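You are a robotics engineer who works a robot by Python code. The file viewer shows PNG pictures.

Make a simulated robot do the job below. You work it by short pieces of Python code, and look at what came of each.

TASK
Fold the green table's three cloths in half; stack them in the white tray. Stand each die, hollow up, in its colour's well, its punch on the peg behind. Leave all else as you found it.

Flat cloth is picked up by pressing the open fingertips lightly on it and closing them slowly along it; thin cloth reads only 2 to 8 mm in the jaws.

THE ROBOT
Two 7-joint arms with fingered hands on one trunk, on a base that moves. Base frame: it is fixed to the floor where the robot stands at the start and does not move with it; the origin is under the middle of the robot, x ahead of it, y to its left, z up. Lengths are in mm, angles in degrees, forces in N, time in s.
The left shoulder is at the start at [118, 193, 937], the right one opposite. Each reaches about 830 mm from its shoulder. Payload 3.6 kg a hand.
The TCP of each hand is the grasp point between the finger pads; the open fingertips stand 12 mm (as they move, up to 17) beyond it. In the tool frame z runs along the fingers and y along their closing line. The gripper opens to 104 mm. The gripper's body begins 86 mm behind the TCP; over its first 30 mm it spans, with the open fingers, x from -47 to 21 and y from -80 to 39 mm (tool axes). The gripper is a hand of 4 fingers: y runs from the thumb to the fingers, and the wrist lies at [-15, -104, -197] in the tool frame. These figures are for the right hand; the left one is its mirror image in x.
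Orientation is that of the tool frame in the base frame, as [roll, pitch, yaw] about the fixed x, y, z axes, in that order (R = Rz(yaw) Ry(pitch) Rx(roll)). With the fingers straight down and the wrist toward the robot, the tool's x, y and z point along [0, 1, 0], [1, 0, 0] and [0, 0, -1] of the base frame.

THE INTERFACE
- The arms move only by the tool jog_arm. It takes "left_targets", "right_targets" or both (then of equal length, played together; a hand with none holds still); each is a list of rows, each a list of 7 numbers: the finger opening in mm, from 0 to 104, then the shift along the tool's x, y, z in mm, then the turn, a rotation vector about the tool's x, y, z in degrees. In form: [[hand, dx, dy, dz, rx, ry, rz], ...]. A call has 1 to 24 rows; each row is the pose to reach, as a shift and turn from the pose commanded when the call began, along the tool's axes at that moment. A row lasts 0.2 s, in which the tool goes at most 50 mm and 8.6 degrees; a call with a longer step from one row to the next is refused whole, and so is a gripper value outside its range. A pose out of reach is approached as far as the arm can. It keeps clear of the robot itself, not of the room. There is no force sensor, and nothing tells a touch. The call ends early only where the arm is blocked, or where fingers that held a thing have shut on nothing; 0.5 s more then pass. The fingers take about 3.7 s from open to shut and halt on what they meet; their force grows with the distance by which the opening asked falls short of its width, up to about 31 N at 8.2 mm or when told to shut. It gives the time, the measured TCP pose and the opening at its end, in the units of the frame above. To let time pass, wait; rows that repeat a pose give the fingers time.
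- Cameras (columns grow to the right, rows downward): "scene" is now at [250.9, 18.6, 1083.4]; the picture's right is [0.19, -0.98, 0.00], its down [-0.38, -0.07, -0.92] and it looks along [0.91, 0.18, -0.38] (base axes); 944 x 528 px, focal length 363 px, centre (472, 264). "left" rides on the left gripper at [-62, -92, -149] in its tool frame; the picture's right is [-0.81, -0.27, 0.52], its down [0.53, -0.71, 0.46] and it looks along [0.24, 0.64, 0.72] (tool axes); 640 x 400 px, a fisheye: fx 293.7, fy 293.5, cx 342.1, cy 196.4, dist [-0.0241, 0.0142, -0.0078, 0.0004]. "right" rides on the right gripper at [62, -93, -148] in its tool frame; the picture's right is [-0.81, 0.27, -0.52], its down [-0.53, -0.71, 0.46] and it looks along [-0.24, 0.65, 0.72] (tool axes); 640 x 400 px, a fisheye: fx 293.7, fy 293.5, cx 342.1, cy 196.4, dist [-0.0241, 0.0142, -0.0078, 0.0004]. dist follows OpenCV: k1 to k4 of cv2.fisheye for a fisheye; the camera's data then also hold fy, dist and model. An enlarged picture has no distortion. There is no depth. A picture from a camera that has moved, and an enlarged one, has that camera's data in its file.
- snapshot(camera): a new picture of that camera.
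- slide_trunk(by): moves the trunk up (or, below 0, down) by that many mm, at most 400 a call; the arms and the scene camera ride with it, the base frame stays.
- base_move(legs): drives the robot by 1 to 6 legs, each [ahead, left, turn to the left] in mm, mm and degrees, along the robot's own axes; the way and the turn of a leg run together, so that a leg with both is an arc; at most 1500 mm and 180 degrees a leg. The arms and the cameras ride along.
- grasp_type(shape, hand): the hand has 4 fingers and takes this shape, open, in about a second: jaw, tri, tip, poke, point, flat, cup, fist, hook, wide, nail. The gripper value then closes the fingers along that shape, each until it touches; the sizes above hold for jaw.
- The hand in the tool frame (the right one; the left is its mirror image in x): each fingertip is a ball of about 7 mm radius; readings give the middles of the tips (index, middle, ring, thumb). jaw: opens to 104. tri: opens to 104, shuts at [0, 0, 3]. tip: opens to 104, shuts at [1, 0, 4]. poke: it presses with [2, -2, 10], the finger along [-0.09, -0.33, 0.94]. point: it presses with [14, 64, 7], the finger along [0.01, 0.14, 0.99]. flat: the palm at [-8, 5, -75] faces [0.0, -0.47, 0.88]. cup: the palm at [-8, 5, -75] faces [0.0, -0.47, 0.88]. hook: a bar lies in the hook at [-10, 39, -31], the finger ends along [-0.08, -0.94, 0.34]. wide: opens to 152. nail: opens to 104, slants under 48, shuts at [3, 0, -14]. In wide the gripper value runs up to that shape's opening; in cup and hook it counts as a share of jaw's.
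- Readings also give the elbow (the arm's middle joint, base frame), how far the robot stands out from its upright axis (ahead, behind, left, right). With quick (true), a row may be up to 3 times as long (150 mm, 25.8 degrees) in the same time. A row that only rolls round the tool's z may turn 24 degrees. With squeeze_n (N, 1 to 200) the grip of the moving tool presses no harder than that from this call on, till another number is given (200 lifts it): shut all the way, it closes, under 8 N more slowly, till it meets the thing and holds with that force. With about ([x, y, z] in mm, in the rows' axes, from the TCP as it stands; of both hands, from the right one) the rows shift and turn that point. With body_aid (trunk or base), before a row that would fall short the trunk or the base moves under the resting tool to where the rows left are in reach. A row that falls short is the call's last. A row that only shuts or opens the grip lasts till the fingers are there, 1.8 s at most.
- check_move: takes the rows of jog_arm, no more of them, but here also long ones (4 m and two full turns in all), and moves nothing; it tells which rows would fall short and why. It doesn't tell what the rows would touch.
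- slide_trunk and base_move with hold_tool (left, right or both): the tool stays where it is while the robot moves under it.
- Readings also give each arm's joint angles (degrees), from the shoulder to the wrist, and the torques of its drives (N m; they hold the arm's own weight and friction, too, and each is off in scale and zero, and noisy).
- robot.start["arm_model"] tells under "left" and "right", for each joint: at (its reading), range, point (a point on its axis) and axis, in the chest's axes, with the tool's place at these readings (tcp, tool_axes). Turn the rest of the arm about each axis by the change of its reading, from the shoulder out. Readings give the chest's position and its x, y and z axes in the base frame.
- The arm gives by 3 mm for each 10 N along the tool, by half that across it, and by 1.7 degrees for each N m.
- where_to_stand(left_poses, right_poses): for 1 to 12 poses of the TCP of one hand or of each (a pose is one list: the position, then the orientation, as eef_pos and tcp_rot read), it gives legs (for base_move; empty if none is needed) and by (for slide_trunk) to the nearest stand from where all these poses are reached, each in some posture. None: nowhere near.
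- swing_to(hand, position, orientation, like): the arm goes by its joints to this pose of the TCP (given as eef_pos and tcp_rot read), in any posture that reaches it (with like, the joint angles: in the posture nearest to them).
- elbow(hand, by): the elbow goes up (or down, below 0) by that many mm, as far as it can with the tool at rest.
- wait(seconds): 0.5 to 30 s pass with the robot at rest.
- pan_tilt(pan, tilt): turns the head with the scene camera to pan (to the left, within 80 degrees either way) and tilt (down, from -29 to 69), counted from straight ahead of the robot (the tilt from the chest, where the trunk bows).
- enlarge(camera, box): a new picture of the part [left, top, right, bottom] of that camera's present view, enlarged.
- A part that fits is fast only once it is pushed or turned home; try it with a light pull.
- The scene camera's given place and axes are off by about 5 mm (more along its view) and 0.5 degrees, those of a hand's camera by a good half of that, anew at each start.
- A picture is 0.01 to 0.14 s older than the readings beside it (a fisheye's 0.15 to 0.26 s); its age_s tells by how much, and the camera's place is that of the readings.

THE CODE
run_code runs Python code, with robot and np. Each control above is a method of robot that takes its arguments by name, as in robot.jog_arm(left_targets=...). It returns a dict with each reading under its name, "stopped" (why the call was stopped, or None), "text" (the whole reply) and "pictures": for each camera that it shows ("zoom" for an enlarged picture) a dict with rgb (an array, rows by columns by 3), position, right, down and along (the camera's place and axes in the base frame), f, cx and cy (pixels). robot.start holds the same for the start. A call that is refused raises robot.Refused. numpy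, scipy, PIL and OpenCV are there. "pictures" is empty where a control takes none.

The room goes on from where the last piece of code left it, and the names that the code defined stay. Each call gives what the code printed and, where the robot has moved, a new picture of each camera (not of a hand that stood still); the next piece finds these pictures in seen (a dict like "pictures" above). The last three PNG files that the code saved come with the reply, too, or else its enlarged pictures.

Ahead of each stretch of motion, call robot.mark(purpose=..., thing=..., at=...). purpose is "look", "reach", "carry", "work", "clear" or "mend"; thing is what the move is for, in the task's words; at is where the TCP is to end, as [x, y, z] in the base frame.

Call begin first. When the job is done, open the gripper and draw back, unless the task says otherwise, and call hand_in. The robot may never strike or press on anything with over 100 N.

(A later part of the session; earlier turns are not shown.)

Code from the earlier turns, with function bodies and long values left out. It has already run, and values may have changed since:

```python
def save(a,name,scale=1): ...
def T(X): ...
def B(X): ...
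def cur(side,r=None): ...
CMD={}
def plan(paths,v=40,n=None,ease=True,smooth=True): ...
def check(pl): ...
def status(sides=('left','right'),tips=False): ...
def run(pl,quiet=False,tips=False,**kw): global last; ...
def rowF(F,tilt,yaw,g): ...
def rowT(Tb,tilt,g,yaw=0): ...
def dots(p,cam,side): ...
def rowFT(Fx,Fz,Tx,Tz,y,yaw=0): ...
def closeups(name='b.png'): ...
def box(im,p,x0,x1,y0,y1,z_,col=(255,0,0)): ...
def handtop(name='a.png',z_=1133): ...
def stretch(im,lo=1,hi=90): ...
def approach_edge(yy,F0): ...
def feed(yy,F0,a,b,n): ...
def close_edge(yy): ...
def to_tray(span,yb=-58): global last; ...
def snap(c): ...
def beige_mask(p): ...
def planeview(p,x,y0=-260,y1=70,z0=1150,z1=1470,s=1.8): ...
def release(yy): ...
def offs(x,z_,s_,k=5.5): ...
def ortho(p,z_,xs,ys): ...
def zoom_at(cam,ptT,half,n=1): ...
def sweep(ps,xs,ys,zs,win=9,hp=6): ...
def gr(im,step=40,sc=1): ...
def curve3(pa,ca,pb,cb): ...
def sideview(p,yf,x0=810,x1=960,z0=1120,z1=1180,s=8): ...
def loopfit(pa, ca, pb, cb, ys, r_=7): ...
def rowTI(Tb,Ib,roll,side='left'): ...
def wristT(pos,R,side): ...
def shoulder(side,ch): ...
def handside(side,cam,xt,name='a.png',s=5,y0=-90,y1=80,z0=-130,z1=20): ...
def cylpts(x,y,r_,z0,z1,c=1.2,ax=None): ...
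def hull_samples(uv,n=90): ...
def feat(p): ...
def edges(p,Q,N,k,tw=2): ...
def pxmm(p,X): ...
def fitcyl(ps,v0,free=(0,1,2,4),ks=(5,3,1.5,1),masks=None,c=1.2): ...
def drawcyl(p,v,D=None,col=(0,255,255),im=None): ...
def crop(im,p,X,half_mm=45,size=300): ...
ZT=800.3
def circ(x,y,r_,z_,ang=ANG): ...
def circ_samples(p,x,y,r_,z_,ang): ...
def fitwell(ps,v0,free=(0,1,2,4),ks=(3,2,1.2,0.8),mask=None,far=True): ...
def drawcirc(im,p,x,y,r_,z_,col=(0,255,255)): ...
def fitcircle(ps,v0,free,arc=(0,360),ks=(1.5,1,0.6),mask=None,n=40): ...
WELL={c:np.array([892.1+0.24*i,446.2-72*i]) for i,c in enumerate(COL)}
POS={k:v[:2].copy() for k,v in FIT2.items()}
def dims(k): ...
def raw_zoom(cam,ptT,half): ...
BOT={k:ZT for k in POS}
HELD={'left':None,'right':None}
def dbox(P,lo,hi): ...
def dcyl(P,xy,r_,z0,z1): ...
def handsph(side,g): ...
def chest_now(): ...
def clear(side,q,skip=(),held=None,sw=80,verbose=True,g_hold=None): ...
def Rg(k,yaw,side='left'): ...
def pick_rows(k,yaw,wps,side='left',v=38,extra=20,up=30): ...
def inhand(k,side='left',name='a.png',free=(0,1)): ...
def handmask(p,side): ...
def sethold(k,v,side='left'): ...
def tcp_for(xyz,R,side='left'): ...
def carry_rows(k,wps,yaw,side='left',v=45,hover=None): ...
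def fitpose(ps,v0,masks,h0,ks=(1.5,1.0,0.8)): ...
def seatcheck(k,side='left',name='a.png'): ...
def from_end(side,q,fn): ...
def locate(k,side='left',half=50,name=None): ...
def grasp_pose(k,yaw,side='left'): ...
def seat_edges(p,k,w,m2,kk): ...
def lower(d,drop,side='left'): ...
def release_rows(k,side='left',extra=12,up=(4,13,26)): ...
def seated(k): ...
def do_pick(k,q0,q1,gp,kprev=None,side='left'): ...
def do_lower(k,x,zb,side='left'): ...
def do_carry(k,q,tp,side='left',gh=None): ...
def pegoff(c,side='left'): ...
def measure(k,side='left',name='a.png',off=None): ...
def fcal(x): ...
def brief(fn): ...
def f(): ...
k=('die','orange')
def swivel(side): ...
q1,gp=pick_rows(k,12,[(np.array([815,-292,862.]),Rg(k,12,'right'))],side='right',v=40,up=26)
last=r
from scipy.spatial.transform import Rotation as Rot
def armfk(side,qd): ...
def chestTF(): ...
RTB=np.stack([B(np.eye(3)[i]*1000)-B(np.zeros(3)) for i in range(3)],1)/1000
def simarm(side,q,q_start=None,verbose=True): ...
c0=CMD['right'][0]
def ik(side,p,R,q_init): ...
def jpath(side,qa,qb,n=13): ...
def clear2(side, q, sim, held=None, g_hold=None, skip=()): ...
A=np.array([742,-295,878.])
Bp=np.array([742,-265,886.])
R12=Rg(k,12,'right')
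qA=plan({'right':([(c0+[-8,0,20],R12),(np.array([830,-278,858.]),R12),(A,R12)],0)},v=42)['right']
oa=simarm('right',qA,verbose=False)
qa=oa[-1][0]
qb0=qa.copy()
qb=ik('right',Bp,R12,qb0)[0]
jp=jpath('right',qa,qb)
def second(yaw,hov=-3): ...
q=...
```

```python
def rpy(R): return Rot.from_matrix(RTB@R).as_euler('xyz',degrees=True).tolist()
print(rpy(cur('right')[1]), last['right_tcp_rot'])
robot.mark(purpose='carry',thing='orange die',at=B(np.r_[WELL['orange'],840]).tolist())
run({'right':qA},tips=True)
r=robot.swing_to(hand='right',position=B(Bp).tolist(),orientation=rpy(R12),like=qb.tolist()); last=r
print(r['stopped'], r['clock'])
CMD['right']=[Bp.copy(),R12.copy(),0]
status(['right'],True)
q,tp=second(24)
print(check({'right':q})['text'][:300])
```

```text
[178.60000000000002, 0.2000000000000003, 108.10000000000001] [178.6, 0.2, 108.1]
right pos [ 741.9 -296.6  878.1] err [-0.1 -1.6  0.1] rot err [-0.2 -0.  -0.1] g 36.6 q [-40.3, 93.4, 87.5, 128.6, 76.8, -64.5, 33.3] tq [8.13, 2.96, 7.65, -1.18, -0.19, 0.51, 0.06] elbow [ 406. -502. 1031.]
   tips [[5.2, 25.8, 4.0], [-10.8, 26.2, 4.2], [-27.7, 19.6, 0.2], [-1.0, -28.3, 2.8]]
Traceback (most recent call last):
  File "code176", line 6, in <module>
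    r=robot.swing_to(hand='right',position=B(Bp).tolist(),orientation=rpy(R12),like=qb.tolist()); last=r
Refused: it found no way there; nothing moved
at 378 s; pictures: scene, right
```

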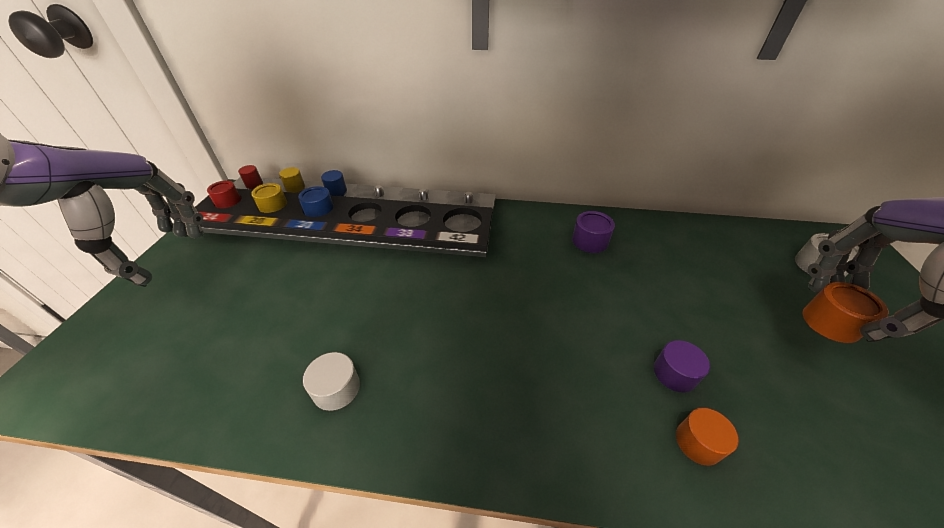

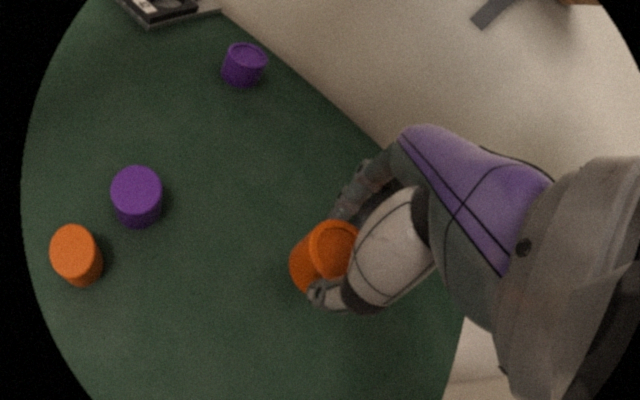

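```python
qa=np.array(last['right_joint angles'])
done=None
for Bp,yB in [((742,-265,910),12),((735,-240,930),14),((720,-240,960),14)]:
    Bp=np.array(Bp,float); RB=Rg(k,yB,'right')
    qb=ik('right',Bp,RB,qb0)[0]
    jp=jpath('right',qa,qb); print(qb.round(0),[tuple(x[0].round(0).astype(int).tolist()) for x in jp[::2]])
    res=clear('right',[(x[0],x[1],0) for x in jp],held=HELD['right'],g_hold=40,sw=95)
    if min(v[0] for v in res.values())<30: print('skip'); continue
    try:
        r=robot.swing_to(hand='right',position=B(Bp).tolist(),orientation=rpy(RB),like=qb.tolist()); last=r
        done=(Bp,RB); CMD['right']=[Bp.copy(),RB.copy(),0]; print(r['stopped'],r['clock']); status(['right'],True); break
    except robot.Refused as e: print('refused',e)
```

```text
[139.  81. -85. 130.  79. -71.  39.] [(742, -296, 878), (736, -312, 884), (733, -316, 886), (733, -307, 887), (736, -289, 891), (740, -271, 899), (742, -265, 910)]
clear: shelf 80@12, purple punch 84@11, white die 100@1, orange punch 119@11, purple die 181@11, wall 205@0, plate 308@11 | reach 314 rows 13
refused it found no way there; nothing moved
[141.  78. -83. 131.  81. -74.  41.] [(742, -296, 878), (734, -312, 887), (730, -313, 890), (730, -297, 894), (733, -271, 902), (735, -247, 914), (735, -240, 930)]
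clear: shelf 74@12, purple punch 75@10, white die 101@0, orange punch 108@10, purple die 175@11, wall 205@0, plate 291@11 | reach 314 rows 13
refused it found no way there; nothing moved
[145.  78. -80. 131.  87. -79.  41.] [(742, -296, 878), (733, -312, 892), (727, -312, 901), (725, -295, 910), (726, -270, 923), (724, -247, 940), (720, -240, 960)]
clear: shelf 68@12, purple punch 92@9, white die 101@0, orange punch 116@9, purple die 194@10, wall 205@0, plate 303@11 | reach 314 rows 13
refused it found no way there; nothing moved
at 378 s; pictures: scene
```

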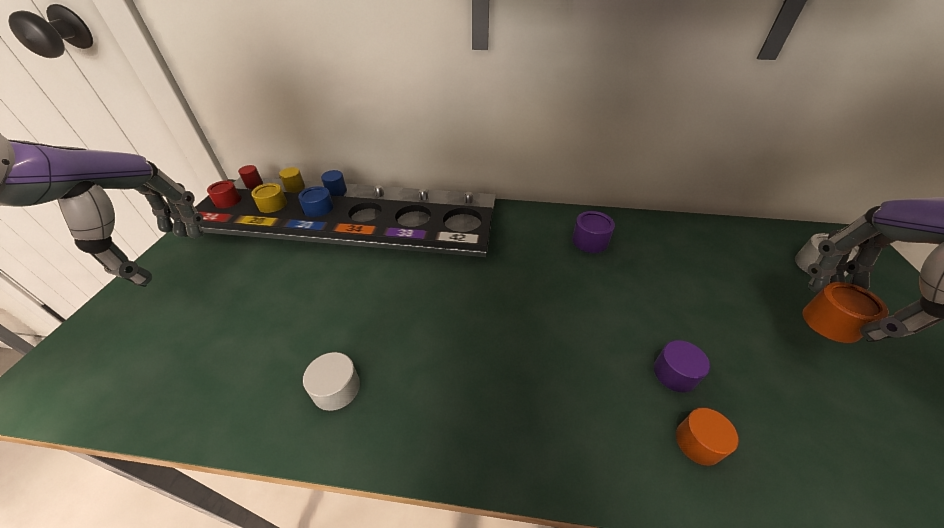

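```python
def simelbow(side,qd,by):
    c,Ax=chestTF(); qd=np.array(qd,float)
    p0,R0,pts,_=armfk(side,qd); z0=(c+Ax@pts[3])[2]
    for it in range(2000):
        pp,RR,pts,axs=armfk(side,qd); z=(c+Ax@pts[3])[2]
        if (z-z0-by)*np.sign(by)>=0: break
        J=np.vstack([np.cross(axs,pp-pts).T/1000,axs.T]); nv=np.linalg.svd(J)[2][-1]
        dz=(Ax@(np.cross(axs[:3],pts[3]-pts[:3]).T@nv[:3]))[2]
        nv*=np.sign(dz)*np.sign(by)
        e=np.r_[(p0-pp)/1000,Rot.from_matrix(R0@RR.T).as_rotvec()]
        qd=qd+nv*0.5+np.degrees(J.T@np.linalg.solve(J@J.T+1e-5*np.eye(6),e))
    return qd
for back,by in [(45,-50),(45,-30),(60,-50),(35,-30),(35,-60)]:
    Pb=np.array([742-back,-295,880.])
    qbk=plan({'right':([(Pb,R12)],0)},v=42)['right']
    o=simarm('right',qbk,verbose=False); q1_=o[-1][0]
    q2_=simelbow('right',q1_,by)
    def second(yaw,hov=-3):
        return carry_rows(k,[(np.array([745,-225,886.]),Rg(k,14,'right')),(np.array([770,-70,886.]),Rg(k,18,'right')),(np.array([782,110,874.]),Rg(k,yaw,'right')),(np.array([830,210,861.]),Rg(k,yaw,'right'))],yaw,side='right',v=45,hover=np.array([0,0,hov]))
    q,tp=from_end('right',qbk,lambda:second(24))
    o=simarm('right',q,q2_,False)
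    print(back,by,q1_.round(0),q2_.round(0),'->',[x[0][:3].round(0).tolist() for x in o[1:9:2]],o[-1][0].round(0),o[-1][1].round(0),'min elbow z',min(x[1][2] for x in o).round(0)); clear2('right',q,o)
```

```text
45 -50 [-39.  86.  89. 137.  78. -67.  34.] [ 30.  79.  25. 137.  76. -77.  31.] -> [[27.0, 100.0, 18.0], [10.0, 122.0, 29.0], [-0.0, 139.0, 41.0], [-6.0, 154.0, 49.0]] [-35. 200.  63.  49.  96. -49.  50.] [ 639.  -64. 1097.] min elbow z 1003.0
  forearm-shelf (1.1, 16, 2)
45 -30 [-39.  86.  89. 137.  78. -67.  34.] [ 17.  83.  36. 137.  77. -73.  32.] -> [[15.0, 96.0, 32.0], [4.0, 118.0, 37.0], [-4.0, 136.0, 46.0], [-10.0, 151.0, 53.0]] [-36. 199.  66.  49.  93. -51.  50.] [ 641.  -66. 1092.] min elbow z 1014.0
  forearm-shelf (1.5, 16, 2)
60 -50 [-39.  83.  89. 140.  79. -67.  34.] [ 19.  78.  37. 140.  77. -78.  31.] -> [[18.0, 93.0, 31.0], [6.0, 116.0, 35.0], [-3.0, 135.0, 44.0], [-9.0, 151.0, 52.0]] [-36. 199.  65.  49.  93. -51.  50.] [ 640.  -66. 1093.] min elbow z 991.0
  forearm-shelf (1.4, 16, 2)
35 -30 [-39.  88.  88. 135.  78. -66.  34.] [ 30.  84.  23. 135.  76. -72.  32.] -> [[24.0, 102.0, 20.0], [9.0, 122.0, 31.0], [-1.0, 139.0, 41.0], [-7.0, 154.0, 50.0]] [-35. 200.  63.  49.  96. -50.  50.] [ 639.  -64. 1097.] min elbow z 1028.0
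  forearm-shelf (1.1, 16, 2)
35 -60 [-39.  88.  88. 135.  78. -66.  34.] [ 42.  78.  14. 135.  75. -79.  31.] -> [[69.0, 74.0, -13.0], [86.0, 55.0, -28.0], [95.0, 39.0, -39.0], [100.0, 25.0, -48.0]] [116. -20. -61.  49.  37. -76.  37.] [645. -62. 983.] min elbow z 907.0
  forearm-shelf (23.1, 16, 1)
at 378 s; pictures: none, as the robot has not moved
```

```python
for Pb,by in [((712,-295,880),-45),((710,-295,880),-70),((700,-295,925),-50),((700,-295,925),-80),((695,-295,925),-80),((690,-295,925),-80),((690,-280,925),-80),((680,-280,925),-80)]:
    Pb=np.array(Pb,float)
    qbk=plan({'right':([(Pb,R12)],0)},v=42)['right']
    o=simarm('right',qbk,verbose=False); q1_=o[-1][0]
    q2_=simelbow('right',q1_,by)
    q,tp=from_end('right',qbk,lambda:second(24))
    o=simarm('right',q,q2_,False); i=int(np.argmin([x[1][2] for x in o]))
    print(Pb,by,q1_[:3].round(0),q2_[:3].round(0),'->',o[-1][0].round(0),o[-1][1].round(0),'min elbow',o[i][1].round(0))
```

```text
[ 712. -295.  880.] -45 [-39.  89.  88.] [42. 81. 11.] -> [116. -21. -61.  49.  36. -76.  37.] [645. -62. 983.] min elbow [ 589. -376.  907.]
[ 710. -295.  880.] -70 [-39.  88.  88.] [46. 76. 11.] -> [116. -21. -60.  49.  36. -76.  37.] [645. -61. 982.] min elbow [ 589. -374.  904.]
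[ 700. -295.  925.] -50 [-34.  89.  94.] [57. 79.  9.] -> [116. -21. -60.  49.  36. -76.  37.] [645. -61. 983.] min elbow [ 609. -347.  906.]
[ 700. -295.  925.] -80 [-34.  89.  94.] [61. 72.  8.] -> [115. -21. -59.  49.  35. -77.  36.] [644. -60. 980.] min elbow [ 583. -377.  898.]
[ 695. -295.  925.] -80 [-34.  88.  94.] [58. 72. 11.] -> [115. -21. -59.  49.  35. -77.  36.] [644. -60. 981.] min elbow [ 582. -379.  898.]
[ 690. -295.  925.] -80 [-34.  87.  94.] [56. 72. 13.] -> [116. -21. -59.  49.  35. -77.  36.] [644. -60. 981.] min elbow [ 608. -344.  899.]
[ 690. -280.  925.] -80 [-34.  89.  94.] [63. 72.  6.] -> [115. -21. -59.  49.  35. -77.  36.] [644. -60. 980.] min elbow [ 585. -375.  898.]
[ 680. -280.  925.] -80 [-33.  88.  94.] [59. 72. 12.] -> [115. -21. -59.  49.  35. -77.  36.] [644. -60. 981.] min elbow [ 582. -379.  898.]
at 378 s; pictures: none, as the robot has not moved
```

```python
Pb=np.array([698,-292,925.])
qbk=plan({'right':([(Pb,R12)],0)},v=42)['right']
robot.mark(purpose='carry',thing='orange die',at=B(np.r_[WELL['orange'],840]).tolist())
run({'right':qbk},tips=True)
qa=np.array(last['right_joint angles'])
done=None
for Bp,yB in [((712,-250,925),14)]:
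    Bp=np.array(Bp,float); RB=Rg(k,yB,'right')
    qb=ik('right',Bp,RB,qb0)[0]
    jp=jpath('right',qa,qb); print(qb.round(0),[tuple(x[0].round(0).astype(int).tolist()) for x in jp[::2]])
    res=clear('right',[(x[0],x[1],0) for x in jp],held=HELD['right'],g_hold=40,sw=95)
    if min(v[0] for v in res.values())<30: print('skip'); continue
    try:
        r=robot.swing_to(hand='right',position=B(Bp).tolist(),orientation=rpy(RB),like=qb.tolist()); last=r
        done=(Bp,RB); CMD['right']=[Bp.copy(),RB.copy(),0]; print(r['stopped'],r['clock']); status(['right'],True); break
    except robot.Refused as e: print('refused',e)
```

```text
right pos [ 698.6 -292.5  924.7] err [ 0.6 -0.5 -0.3] rot err [-0.1 -0.  -0.1] g 36.6 q [-32.7, 89.1, 92.3, 134.5, 85.2, -73.8, 33.4] tq [5.68, 4.35, 6.69, -1.92, -0.34, 0.6, 0.16] elbow [ 382. -504. 1031.]
   tips [[5.2, 25.8, 4.0], [-10.8, 26.2, 4.2], [-27.7, 19.6, 0.2], [-0.3, -28.3, 2.6]]
[141.  83. -82. 135.  83. -74.  40.] [(699, -292, 925), (698, -292, 923), (700, -286, 920), (703, -274, 919), (707, -260, 919), (710, -251, 921), (712, -250, 925)]
clear: purple punch 78@10, shelf 96@12, orange punch 99@10, white die 156@4, purple die 195@11, wall 235@12, plate 308@11 | reach 287 rows 13
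refused it found no way there; nothing moved
at 379 s; pictures: scene, right
```

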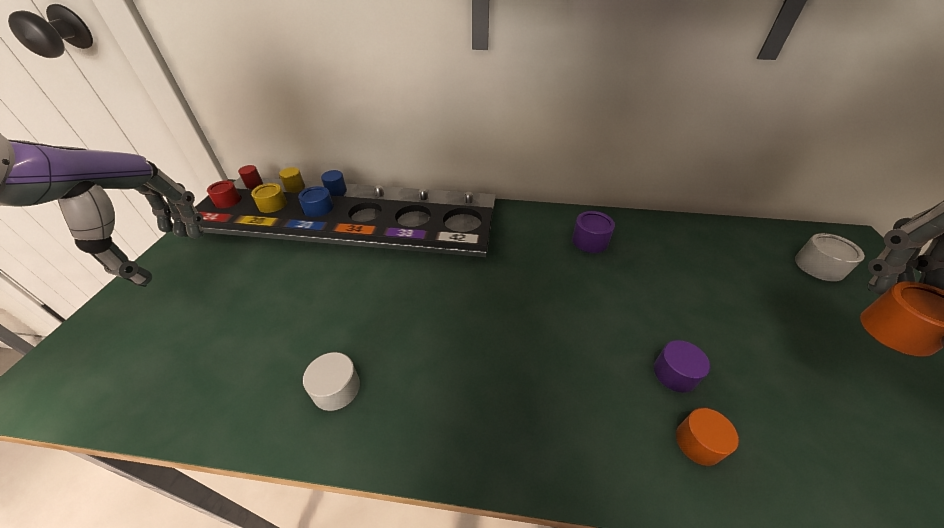

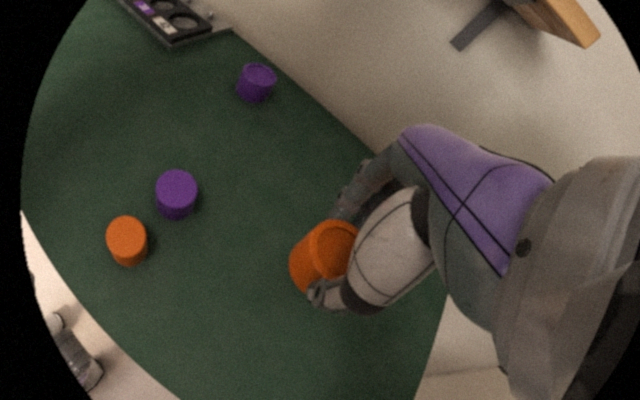

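```python
print(simelbow('right',last['right_joint angles'],-45).round(0))
r=robot.elbow(hand='right',by=-45); last=r
print(r['stopped'],r['clock']); status(['right'],True)
for yaw in (24,32):
    q,tp=second(yaw)
    print(check({'right':q})['text'][:200])
    o=simarm('right',q); clear2('right',q,o)
```

```text
[ 57.  80.   8. 134.  82. -84.  32.]
None 381.8
right pos [ 698.2 -293.6  925.1] err [ 0.2 -1.6  0.1] rot err [-0.1 -0.  -0.1] g 36.4 q [-22.8, 88.9, 82.7, 134.4, 85.3, -74.1, 33.0] tq [5.62, 6.01, 7.09, -2.07, -0.21, 0.55, 0.16] elbow [ 381. -504. 1029.]
   tips [[5.2, 25.8, 4.0], [-10.8, 26.2, 4.2], [-27.7, 19.6, 0.2], [0.8, -28.4, 2.7]]
check: every row is in reach
right fingertips at the last pose, as now bent (base frame): [[884.0, 342.0, 857.0], [893.0, 328.0, 857.0], [896.0, 310.0, 861.0], [840.0, 311.0, 856.0]]
every row is in reach
right fingertips at the last pose, as now bent (base frame): [[884.0, 342.0, 857.0], [893.0, 328.0, 857.0], [896.0, 310.0, 861.0], [840.0, 311.0, 856.0]]
[-24.  91.  82. 134.  84. -72.  35.] [ 390. -504. 1033.] [ 601. -323. 1113.]
[-29. 100.  78. 133.  76. -66.  43.] [ 437. -495. 1050.] [ 633. -285. 1085.]
[-31. 116.  78. 131.  71. -66.  57.] [ 513. -461. 1077.] [ 657. -210. 1080.]
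[-33. 134.  79. 127.  68. -68.  69.] [ 584. -399. 1099.] [ 670. -123. 1080.]
[-34. 150.  81. 119.  67. -69.  76.] [ 633. -324. 1109.] [ 678.  -39. 1077.]
[-36. 166.  81. 107.  67. -69.  77.] [ 660. -243. 1106.] [ 687.   43. 1069.]
[-40. 182.  81.  86.  68. -66.  72.] [ 666. -154. 1090.] [ 717.  129. 1058.]
[-43. 193.  82.  62.  71. -62.  58.] [ 658.  -99. 1069.] [ 770.  167. 1054.]
[-45. 197.  83.  49.  74. -60.  49.] [ 651.  -76. 1058.] [ 799.  173. 1054.]
[-45. 197.  83.  49.  74. -60.  49.] [ 651.  -76. 1058.] [ 799.  173. 1054.]
  forearm-shelf (8.0, 16, 2)
check: every row is in reach
right fingertips at the last pose, as now bent (base frame): [[881.0, 345.0, 857.0], [892.0, 332.0, 857.0], [898.0, 315.0, 861.0], [842.0, 308.0, 856.0]]
every row is in reach
right fingertips at the last pose, as now bent (base frame): [[881.0, 345.0, 857.0], [892.0, 332.0, 857.0], [898.0, 315.0, 861.0], [842.0, 308.0, 856.0]]
[-24.  91.  82. 134.  84. -72.  35.] [ 390. -504. 1033.] [ 601. -323. 1113.]
[-29. 100.  78. 133.  76. -66.  43.] [ 437. -495. 1050.] [ 633. -285. 1085.]
[-31. 116.  78. 131.  71. -66.  57.] [ 513. -461. 1077.] [ 657. -210. 1080.]
[-33. 134.  79. 127.  68. -68.  69.] [ 584. -399. 1099.] [ 670. -123. 1080.]
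[-35. 149.  81. 119.  68. -67.  71.] [ 631. -329. 1107.] [ 681.  -46. 1077.]
[-37. 164.  82. 107.  68. -64.  68.] [ 659. -254. 1102.] [ 695.   31. 1069.]
[-40. 180.  82.  86.  70. -62.  63.] [ 668. -165. 1087.] [ 726.  117. 1058.]
[-44. 191.  83.  63.  74. -58.  49.] [ 662. -109. 1066.] [ 779.  155. 1054.]
[-46. 195.  84.  50.  77. -57.  39.] [ 655.  -85. 1056.] [ 808.  161. 1054.]
[-46. 195.  84.  50.  77. -57.  39.] [ 655.  -85. 1056.] [ 808.  161. 1054.]
  forearm-shelf (4.4, 16, 2)
at 382 s; pictures: scene
```

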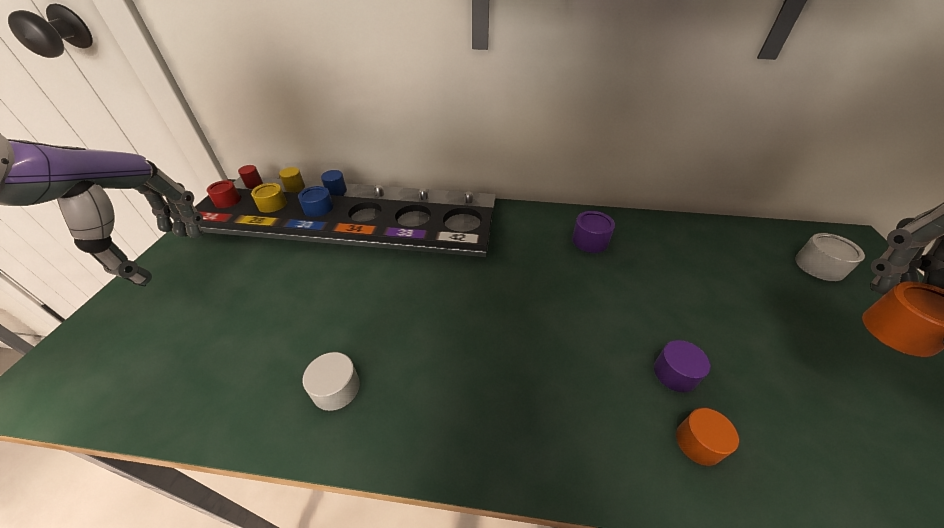

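```python
yaw=30
qm=plan({'right':([(np.array([735,-205,918.]),Rg(k,14,'right')),(np.array([762,-50,902.]),Rg(k,20,'right')),(np.array([778,100,882.]),Rg(k,yaw,'right'))],0)},v=45)['right']
clear('right',qm,held=HELD['right'],g_hold=40,sw=60); clear('right',qm,held=HELD['right'],g_hold=40,sw=110)
txt=check({'right':qm})['text']
if 'every row' in txt:
    robot.mark(purpose='carry',thing='orange die',at=B(np.r_[WELL['orange'],840]).tolist())
    run({'right':qm},tips=True)
    print(swivel('right'))
    q,tp=carry_rows(k,[(np.array([825,205,863.]),Rg(k,yaw,'right'))],yaw,side='right',v=42,hover=np.array([0,0,-3.]))
    clear('right',q,held=HELD['right'],g_hold=40,sw=swivel('right')[0])
    print(check({'right':q})['text'][:200])
    o=simarm('right',q); clear2('right',q,o)
```

```text
clear: plate 51@12, purple punch 53@4, shelf 54@12, orange punch 55@12, base 58@12, purple die 94@6, white punch 116@12 | reach 401 rows 13
clear: shelf 47@12, plate 51@12, purple punch 53@4, base 58@12, orange punch 91@3, purple die 94@6, white punch 116@12 | reach 401 rows 13
check: every row is in reach
right fingertips at the last pose, as now bent (base frame): [[781.0, 201.0, 879.0], [791.0, 188.0, 879.0], [796.0, 171.0, 883.0], [741.0, 166.0, 878.0]]
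EXTRA {'stopped in row 13 (right hand)': 'the arm was blocked; the commanded pose is now the measured one'}
STOPPED stopped in row 13 (right hand): the arm was blocked; the commanded pose is now the measured one True
right pos [772.2  21.  892.3] err [ -5.8 -79.   10.3] rot err [ 3.2 -0.4 -3.6] g 36.4 q [-39.7, 147.7, 84.6, 119.9, 64.8, -65.9, 70.0] tq [13.54, 0.07, 8.1, -1.73, -0.56, 0.31, 0.15] elbow [ 630. -337. 1096.]
   tips [[5.2, 25.8, 4.0], [-10.8, 26.2, 4.2], [-27.7, 19.6, 0.2], [0.5, -28.9, 3.4]]
(np.float64(98.65515200035972), array([ 360.51, -191.85, 1031.66]), array([ 679.24,  -51.49, 1081.91]), array([ 630.29, -337.04, 1096.  ]))
clear: shelf 5@9, plate 9@9, base 20@9, blue die 28@9, peg 34@9, blue punch 44@9, wall 51@9 | reach 571 rows 10
check: right hand would fall short: row 1, 2, 3, 4, 5, 6, 7, 8, 9, 10 (row 1: joint 2 at its end (1 is at the shoulder); short by 14.0 mm and 0.0 degrees; another posture of the arm reaches the last pose; with body_aid the robot looks for a place from which the rows are in reach)
right fingertips at the last pose, as now bent (base frame): [[880.0, 345.0, 857.0], [891.0, 332.0, 857.0], [896.0, 315.0, 860.0], [840.0, 309.0, 856.0]]
right hand would fall short: row 1, 2, 3, 4, 5, 6, 7, 8, 9, 10 (row 1: joint 2 at its end (1 is at the shoulder); short by 14.0 mm and 0.0 degrees; another posture of the arm reaches the last pose; wi
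[-40. 150.  85. 119.  64. -66.  71.] [ 637. -324. 1097.] [ 679.  -38. 1080.]
[-41. 155.  84. 115.  64. -67.  72.] [ 648. -299. 1096.] [ 681.  -12. 1076.]
[-41. 162.  84. 110.  63. -67.  73.] [ 659. -263. 1095.] [ 687.   24. 1071.]
[-42. 170.  84. 101.  63. -66.  72.] [ 667. -221. 1091.] [ 698.   66. 1065.]
[-43. 177.  84.  92.  65. -65.  68.] [ 669. -185. 1085.] [ 712.  101. 1061.]
[-44. 182.  84.  83.  66. -64.  63.] [ 668. -154. 1079.] [ 730.  128. 1058.]
[-46. 187.  84.  72.  68. -62.  57.] [ 665. -128. 1072.] [ 753.  148. 1056.]
[-47. 191.  85.  61.  71. -60.  50.] [ 660. -106. 1064.] [ 779.  157. 1055.]
[-48. 194.  85.  53.  72. -58.  44.] [ 656.  -90. 1058.] [ 798.  162. 1054.]
[-49. 196.  86.  49.  73. -58.  41.] [ 653.  -82. 1056.] [ 806.  163. 1054.]
[-49. 196.  86.  49.  73. -58.  41.] [ 653.  -82. 1056.] [ 806.  163. 1054.]
  forearm-shelf (5.9, 9, 2)
at 388 s; pictures: scene, right
```

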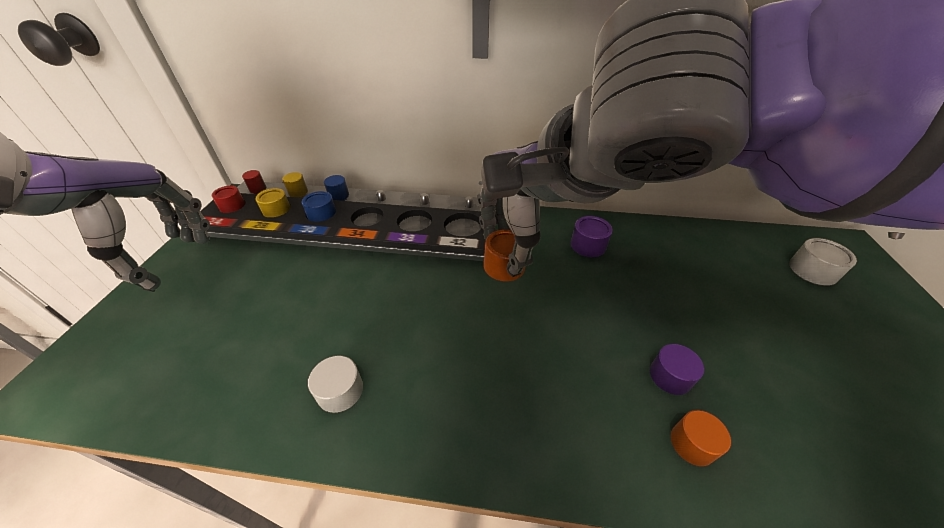

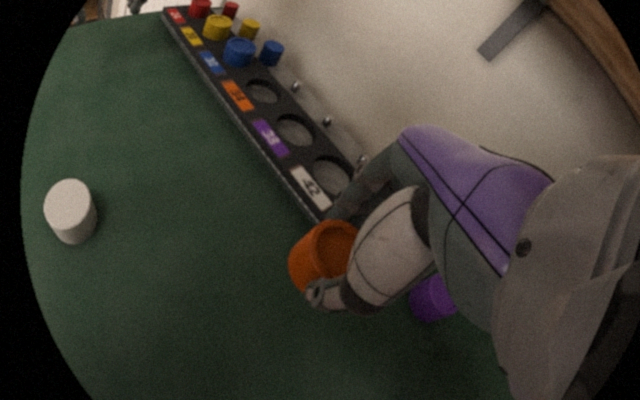

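```python
print(CMD['right'][0], CMD['right'][2], last['chest position'])
CMD['right'][2]=0
Rr=Rg(k,27,'right')
tp=tcp_for(np.array([782,2,ZT+0.2]),Rr,'right'); print(tp)
qd_=plan({'right':([(tp+[0,0,14],Rr)],0)},v=30)['right']+[(tp+[0,0,5],Rr,0),(tp+[0,0,1],Rr,0),(tp,Rr,0)]
clear('right',qd_,held=HELD['right'],g_hold=40,sw=100)
o=simarm('right',qd_); print(check({'right':qd_})['text'][:100])
```

```text
[772.19  21.03 892.3 ] 0.0 [344.2, 38.3, 1043.5]
[783.37   3.32 830.2 ]
clear: plate 31@4, base 38@4, shelf 64@0, purple die 77@4, purple punch 125@4, peg 135@4, orange punch 148@4 | reach 358 rows 5
[-42. 147.  82. 119.  62. -65.  69.] [ 632. -339. 1086.] [ 686.  -56. 1060.]
[-44. 147.  80. 119.  60. -64.  68.] [ 633. -341. 1075.] [ 692.  -60. 1039.]
[-45. 147.  80. 119.  58. -63.  68.] [ 634. -340. 1070.] [ 692.  -60. 1030.]
[-45. 147.  79. 119.  58. -63.  69.] [ 634. -340. 1067.] [ 692.  -60. 1026.]
[-45. 147.  79. 119.  57. -63.  69.] [ 634. -340. 1067.] [ 692.  -60. 1025.]
[-45. 147.  79. 119.  57. -63.  69.] [ 634. -340. 1067.] [ 692.  -60. 1025.]
check: right hand would fall short: row 1, 2 (row 1: joint 2 at its end (1 is at the shoulder); short by 26.0 mm and 2.0 degrees; another posture of the arm reaches the last pose; with body_aid the robot looks for a place from which the rows are in reach)
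right fingertips at the last pose, as now bent (base frame): [[796.0, 106.0, 827.0], [806.0, 92.0, 827.0], [810.0, 75.0, 831.0], [754.0, 71.0, 827.0]]
right hand would fall short: row 1, 2 (row 1: joint 2 at its end (1 is at the shoulder); short by 26
at 388 s; pictures: scene
```

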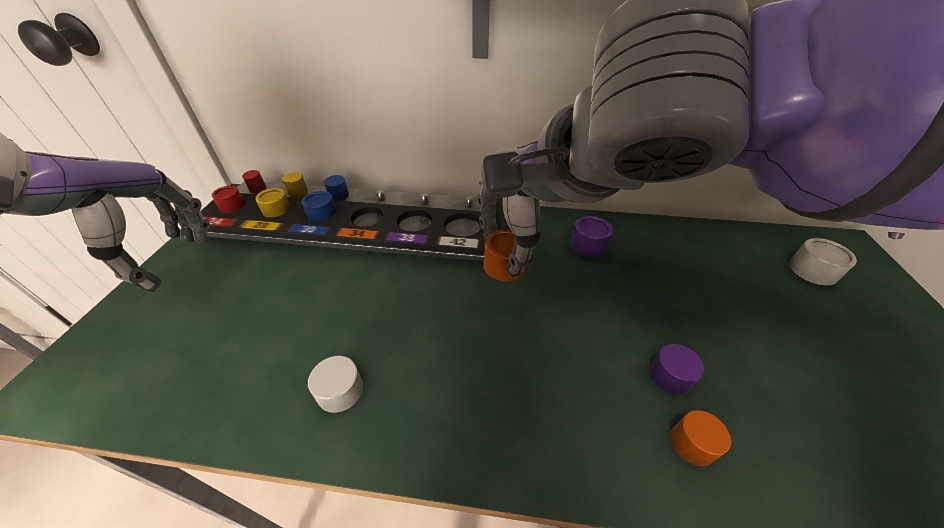

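```python
tp=tcp_for(np.array([775,-25,ZT+0.2]),Rr,'right'); print(tp)
qd_=plan({'right':([(np.array([773,-8,882.]),Rr),(tp+[0,0,14],Rr)],0)},v=30)['right']+[(tp+[0,0,5],Rr,0),(tp+[0,0,1],Rr,0),(tp,Rr,0)]
res=clear('right',qd_,held=HELD['right'],g_hold=40,sw=100)
o=simarm('right',qd_); txt=check({'right':qd_})['text']
if 'every row' in txt:
    robot.mark(purpose='carry',thing='orange die',at=B(tp).tolist())
    run({'right':qd_},tips=True)
    p,v,e,D=inhand(k,'right'); print(v,e)
    save(drawcyl(p,v,D)[0] if isinstance(drawcyl(p,v,D),tuple) else drawcyl(p,v,D),'a.png')
```

```text
[776.37 -23.68 830.2 ]
clear: plate 54@5, base 58@5, purple die 62@5, shelf 62@0, purple punch 99@5, orange punch 136@5, peg 155@5 | reach 347 rows 6
[-39. 145.  83. 121.  66. -66.  66.] [ 622. -352. 1095.] [ 681.  -69. 1079.]
[-41. 143.  82. 122.  64. -65.  65.] [ 618. -361. 1087.] [ 683.  -80. 1065.]
[-44. 141.  80. 122.  60. -63.  66.] [ 618. -366. 1073.] [ 685.  -87. 1039.]
[-45. 142.  79. 122.  58. -63.  66.] [ 619. -366. 1068.] [ 685.  -87. 1030.]
[-45. 142.  79. 122.  57. -62.  67.] [ 619. -366. 1065.] [ 685.  -87. 1026.]
[-45. 142.  79. 122.  57. -62.  67.] [ 619. -366. 1065.] [ 685.  -87. 1025.]
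[-45. 142.  79. 122.  57. -62.  67.] [ 619. -366. 1065.] [ 685.  -87. 1025.]
check: every row is in reach
right fingertips at the last pose, as now bent (base frame): [[792.0, 78.0, 827.0], [802.0, 65.0, 827.0], [806.0, 47.0, 831.0], [750.0, 44.0, 827.0]]
right pos [775.8 -24.1 830.8] err [-0.5 -0.5  0.6] rot err [-0.   0.1 -0. ] g 36.4 q [-44.6, 141.6, 78.9, 122.3, 57.9, -62.5, 66.7] tq [13.97, 0.92, 7.78, -0.96, -0.45, 0.27, 0.1] elbow [ 619. -366. 1066.]
   tips [[5.2, 25.8, 4.0], [-10.8, 26.2, 4.2], [-27.7, 19.6, 0.2], [0.5, -28.9, 3.4]]
[773.68 -26.08  23.   801.1  836.8    0.     0.  ] 0.08873505211701128
Traceback (most recent call last):
  File "code184", line 10, in <module>
    save(drawcyl(p,v,D)[0] if isinstance(drawcyl(p,v,D),tuple) else drawcyl(p,v,D),'a.png')
                                         ~~~~~~~^^^^^^^
  File "code128", line 48, in drawcyl
    for e in D[1]: cv2.circle(im,tuple(np.round(e).astype(int).tolist()),1,(255,0,255),-1)
             ~^^^
IndexError: list index out of range
at 389 s; pictures: scene, right, 1081_zoom.png, 1082_zoom.png
```

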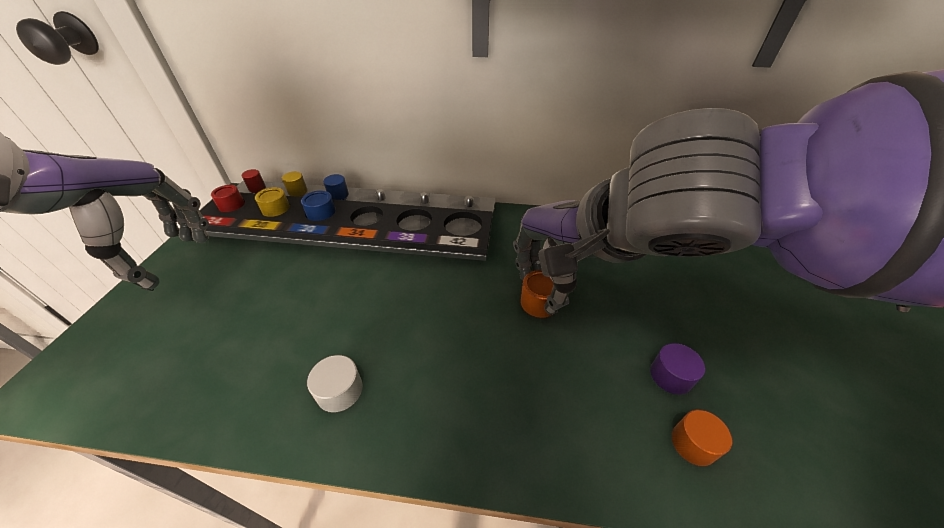

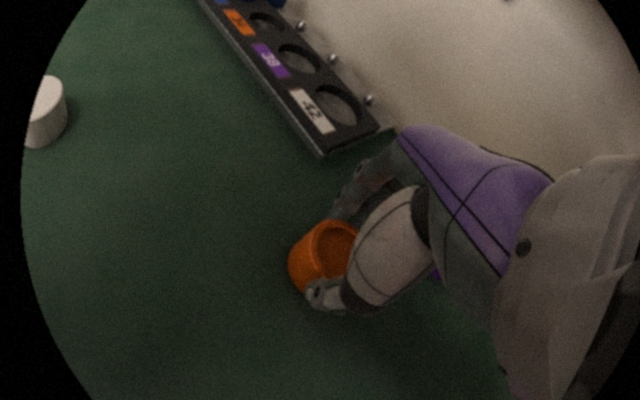

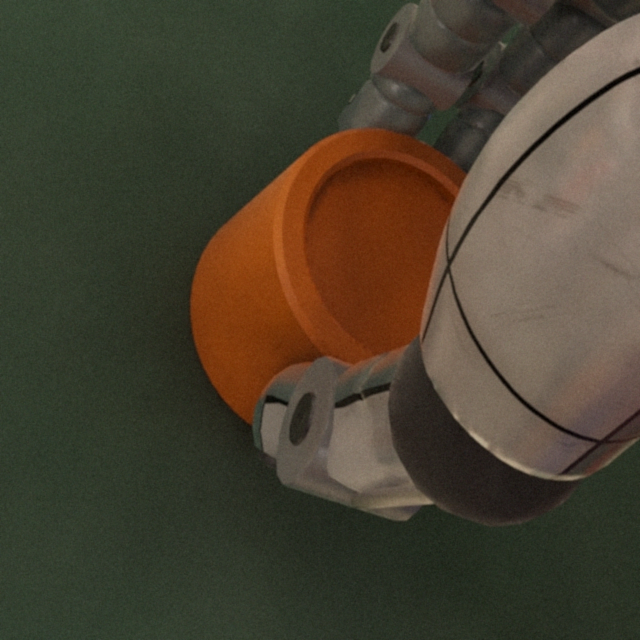

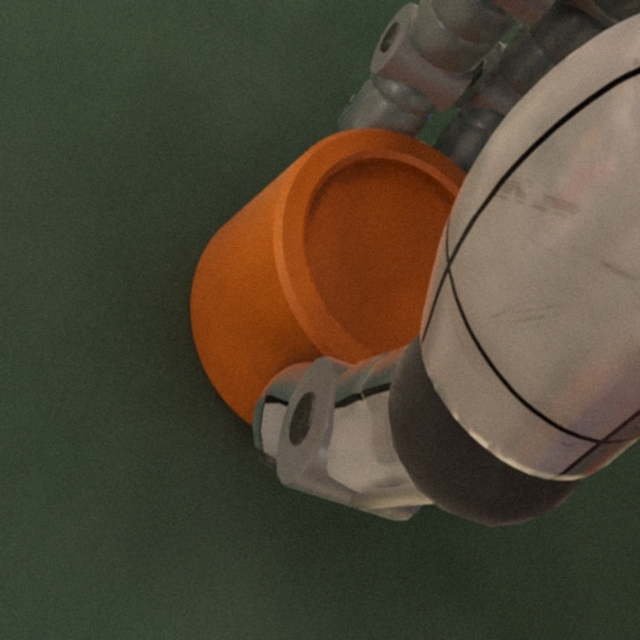

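```python
vv=v[:2].copy()
q0=release_rows(k,'right',extra=14); POS[k]=vv; BOT[k]=ZT
q1=from_end('right',q0,lambda:plan({'right':([(np.array([768,-75,880.]),Rg(k,22,'right')),(np.array([750,-230,886.]),Rg(k,8,'right')),(np.array([745,-385,886.]),Rg(k,-8,'right'))],[(0,CMD['right'][2]),(1,74)])},v=45)['right'])
res=clear('right',q0+q1,skip=[k],sw=100)
clear('right',q1,sw=100)
o=simarm('right',q0+q1)
txt=check({'right':q0+q1})['text']
if 'every row' in txt and min(v_[0] for v_ in res.values())>10:
    robot.mark(purpose='clear',thing='orange die',at=B(q1[-1][0]).tolist())
    run({'right':q0+q1})
    POS[k]=locate(k,'scene',40)
    print(locate(('punch','white'),'scene',40),POS[('punch','white')])
    save(np.zeros((8,8,3),np.uint8),'a.png')
```

```text
clear: purple punch 43@11, plate 47@0, base 52@0, purple die 59@0, shelf 70@8, white die 72@18, orange punch 79@11 | reach 341 rows 19
clear: orange die 19@0, purple punch 43@4, purple die 61@1, plate 70@0, shelf 70@1, white die 72@11, base 76@0 | reach 339 rows 12
[-45. 142.  79. 122.  58. -62.  67.] [ 619. -366. 1065.] [ 685.  -87. 1025.]
[-45. 141.  79. 123.  58. -62.  67.] [ 619. -367. 1065.] [ 684.  -88. 1025.]
[-42. 141.  81. 122.  62. -64.  65.] [ 616. -367. 1079.] [ 684.  -88. 1051.]
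[-38. 131.  82. 128.  66. -67.  64.] [ 579. -409. 1087.] [ 671. -135. 1075.]
[-35. 109.  80. 133.  68. -68.  57.] [ 482. -478. 1067.] [ 646. -240. 1080.]
[-34.  92.  80. 128.  70. -69.  46.] [ 399. -503. 1040.] [ 636. -342. 1080.]
[-34.  88.  81. 123.  71. -69.  41.] [ 376. -505. 1031.] [ 634. -385. 1080.]
[-34.  88.  81. 123.  71. -69.  41.] [ 376. -505. 1031.] [ 634. -385. 1080.]
check: every row is in reach
right fingertips at the last pose, as now bent (base frame): [[807.0, -298.0, 883.0], [807.0, -315.0, 883.0], [800.0, -332.0, 887.0], [752.0, -302.0, 882.0]]
right pos [ 744.4 -386.   885.7] err [-0.6 -1.  -0.3] rot err [ 0.1 -0.1 -0.3] g 75.1 q [-29.1, 87.7, 75.9, 123.0, 70.2, -69.3, 41.6] tq [6.68, 5.78, 7.63, -0.68, -0.39, 0.4, 0.17] elbow [ 375. -504. 1031.]
('die', 'orange') scene d [ 0.5 -0.7] 0.04
('punch', 'white') scene d [0.1 0.7] 0.08
[634.79 171.13] [634.7  170.46]
at 395 s; pictures: scene, right, a.png
```

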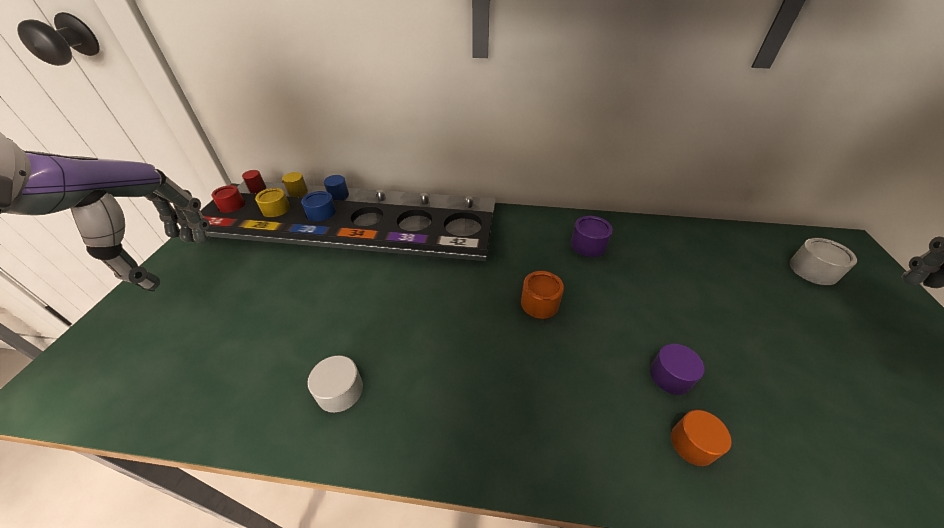

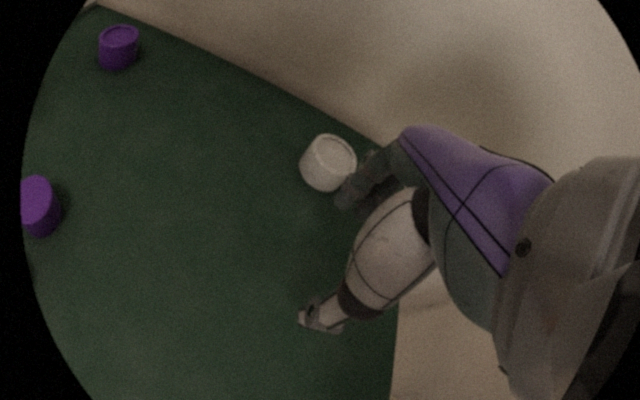

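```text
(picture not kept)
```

```python
side='left'; yaw=-15
q1,gp=pick_rows(k,yaw,[(np.array([750,200,885.]),Rg(k,-6)),(np.array([772,20,875.]),Rg(k,yaw))],side='left',v=45,up=26)
res=clear('left',q1,skip=[k]); o=simarm('left',q1); clear2('left',q1,o)
if min(v_[0] for v_ in res.values())>10:
    im=do_pick(k,[],q1,gp,None,'left'); save(im,'a.png')
    c0=CMD['left'][0]
    q,tp=carry_rows(k,[(c0+[0,4,22],Rg(k,yaw)),(np.array([790,70,862.]),Rg(k,-5)),(np.array([840,185,864.]),Rg(k,8))],10,side='left',v=42)
    clear('left',q,held=HELD['left'],g_hold=40); o=simarm('left',q); clear2('left',q,o)
```

```text
clear: plate 53@9, purple die 55@16, base 57@16, white punch 71@5, shelf 76@9, blue die 95@3, yellow die 108@2 | reach 358 rows 18
[147.  97. -99. 129.  74. -68.  35.] [ 359.  507. 1023.] [ 611.  376. 1079.]
[ 146.   83. -100.  134.   68.  -70.   53.] [ 432.  499. 1049.] [ 630.  290. 1079.]
[144.  59. -99. 133.  64. -73.  71.] [ 545.  444. 1083.] [ 652.  175. 1078.]
[141.  36. -98. 124.  62. -74.  80.] [ 629.  349. 1096.] [ 670.   63. 1069.]
[138.  26. -99. 118.  59. -75.  85.] [ 653.  300. 1088.] [ 673.   14. 1050.]
[ 136.   25. -101.  119.   55.  -74.   87.] [ 656.  299. 1074.] [ 673.   14. 1025.]
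[ 136.   25. -101.  119.   55.  -74.   87.] [ 656.  299. 1074.] [ 673.   14. 1024.]
  forearm-shelf (64.1, 12, 2)
clear: plate 53@9, purple die 55@16, base 57@16, white punch 71@5, shelf 76@9, blue die 95@3, yellow die 108@2 | reach 358 rows 18
check: every row is in reach
left fingertips at the last pose, as now bent (base frame): [[806.0, 43.0, 827.0], [809.0, 59.0, 827.0], [812.0, 76.0, 831.0], [739.0, 59.0, 826.0]]
left pos [774.5 -29.4 829.8] err [-0.7 -0.6  0.1] rot err [-0.1  0.  -0.2] g 37.9 q [135.1, 25.6, -100.8, 118.7, 54.6, -74.3, 86.4] tq [14.47, -1.1, 6.84, 0.52, -0.81, 0.06, 0.08] elbow [ 656.  299. 1072.]
   tips [[-6.8, 26.3, 4.1], [12.1, 26.2, 4.0], [27.7, 19.6, -0.2], [0.0, -28.0, 2.9]]
grip fit 0.07 moved [-0.9  0.2]
in hand [ 2.5 -2.7 29.4]
clear: plate 12@10, base 23@10, blue die 26@10, peg 34@10, blue punch 39@10, shelf 50@6, wall 57@10 | reach 422 rows 11
[ 136.   26. -100.  119.   57.  -75.   86.] [ 655.  301. 1079.] [ 673.   15. 1036.]
[138.  27. -99. 119.  58. -76.  85.] [ 652.  306. 1085.] [ 673.   20. 1048.]
[139.  31. -99. 121.  59. -77.  86.] [ 643.  324. 1088.] [ 674.   39. 1053.]
[ 139.   38. -100.  124.   59.  -77.   85.] [ 623.  361. 1087.] [ 679.   79. 1056.]
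[ 140.   44. -100.  124.   59.  -77.   83.] [ 604.  388. 1084.] [ 687.  112. 1057.]
[ 140.   49. -101.  122.   59.  -76.   81.] [ 587.  409. 1081.] [ 700.  143. 1058.]
[ 140.   53. -102.  119.   59.  -75.   78.] [ 574.  422. 1078.] [ 718.  172. 1058.]
[ 140.   54. -102.  114.   60.  -73.   75.] [ 568.  428. 1075.] [ 741.  196. 1058.]
[ 139.   54. -102.  108.   61.  -71.   71.] [ 569.  427. 1073.] [ 762.  212. 1058.]
[ 139.   53. -102.  104.   62.  -69.   68.] [ 572.  424. 1072.] [ 777.  220. 1057.]
[ 139.   53. -102.  102.   62.  -68.   67.] [ 574.  423. 1072.] [ 784.  224. 1057.]
[ 139.   53. -102.  102.   62.  -68.   67.] [ 574.  423. 1072.] [ 784.  224. 1057.]
  forearm-shelf (50.2, 6, 0)
at 400 s; pictures: scene, left, a.png
```

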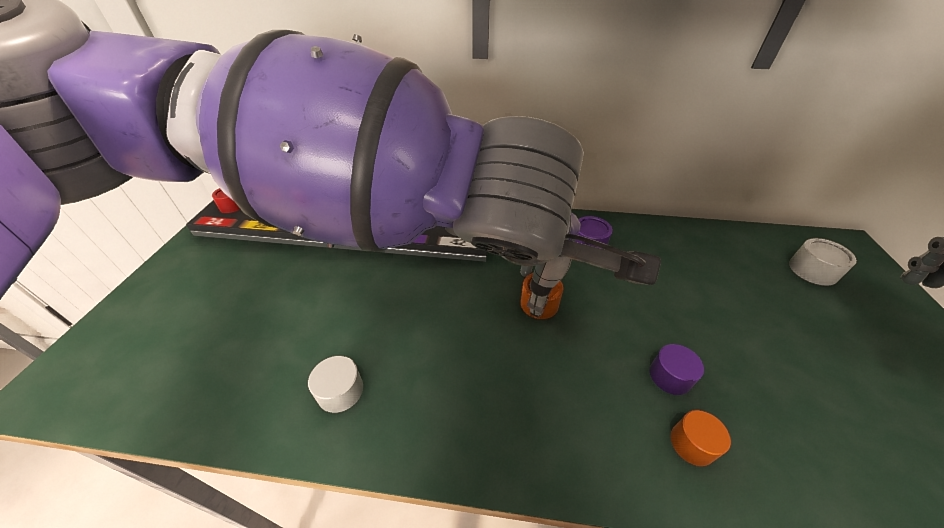

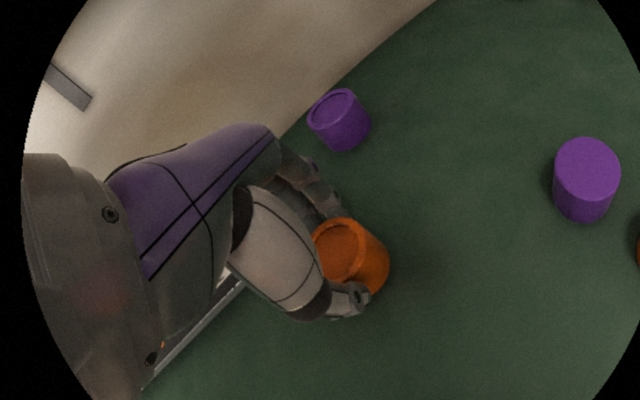

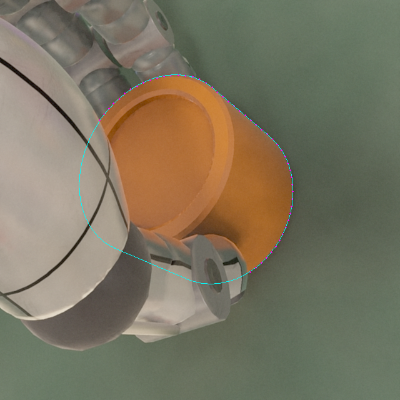

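```python
x,zb=do_carry(k,q,tp,'left')
```

```text
clear: plate 12@10, base 23@10, blue die 25@10, peg 34@10, blue punch 40@10, shelf 50@6, wall 57@10 | reach 422 rows 13
check: every row is in reach
left fingertips at the last pose, as now bent (base frame): [[892.0, 322.0, 860.0], [886.0, 340.0, 860.0], [876.0, 354.0, 864.0], [838.0, 314.0, 859.0]]
left pos [894.4 226.  863. ] err [ 0.1 -1.8  0.3] rot err [-0.1 -0.  -0.4] g 37.6 q [139.3, 52.7, -102.8, 102.5, 62.1, -67.9, 67.2] tq [15.06, -3.18, 7.51, -0.08, -0.72, 0.19, 0.09] elbow [ 574.  422. 1074.]
   tips [[-6.8, 26.3, 4.1], [12.1, 26.2, 4.0], [28.5, 18.1, -0.3], [0.0, -28.0, 2.9]]
left part-kin [-0.4 -0. ] seat-map [-0.5 -2.1] n 33 e 0.14 0.06 to go [-0.3 -0.3]
scene part-kin [0.2 0.5] seat-map [ 0.2 -0.2] n 47 e 0.11 0.05 to go [-0.1  1. ]
JOINT to go [-0.97  0.24] dz -0.35 tilt [ 0.2 -0.7] dh [-0.4 -0.3] e 0.3 bottom z 833.2
at 404 s; pictures: scene, left, a.png
```

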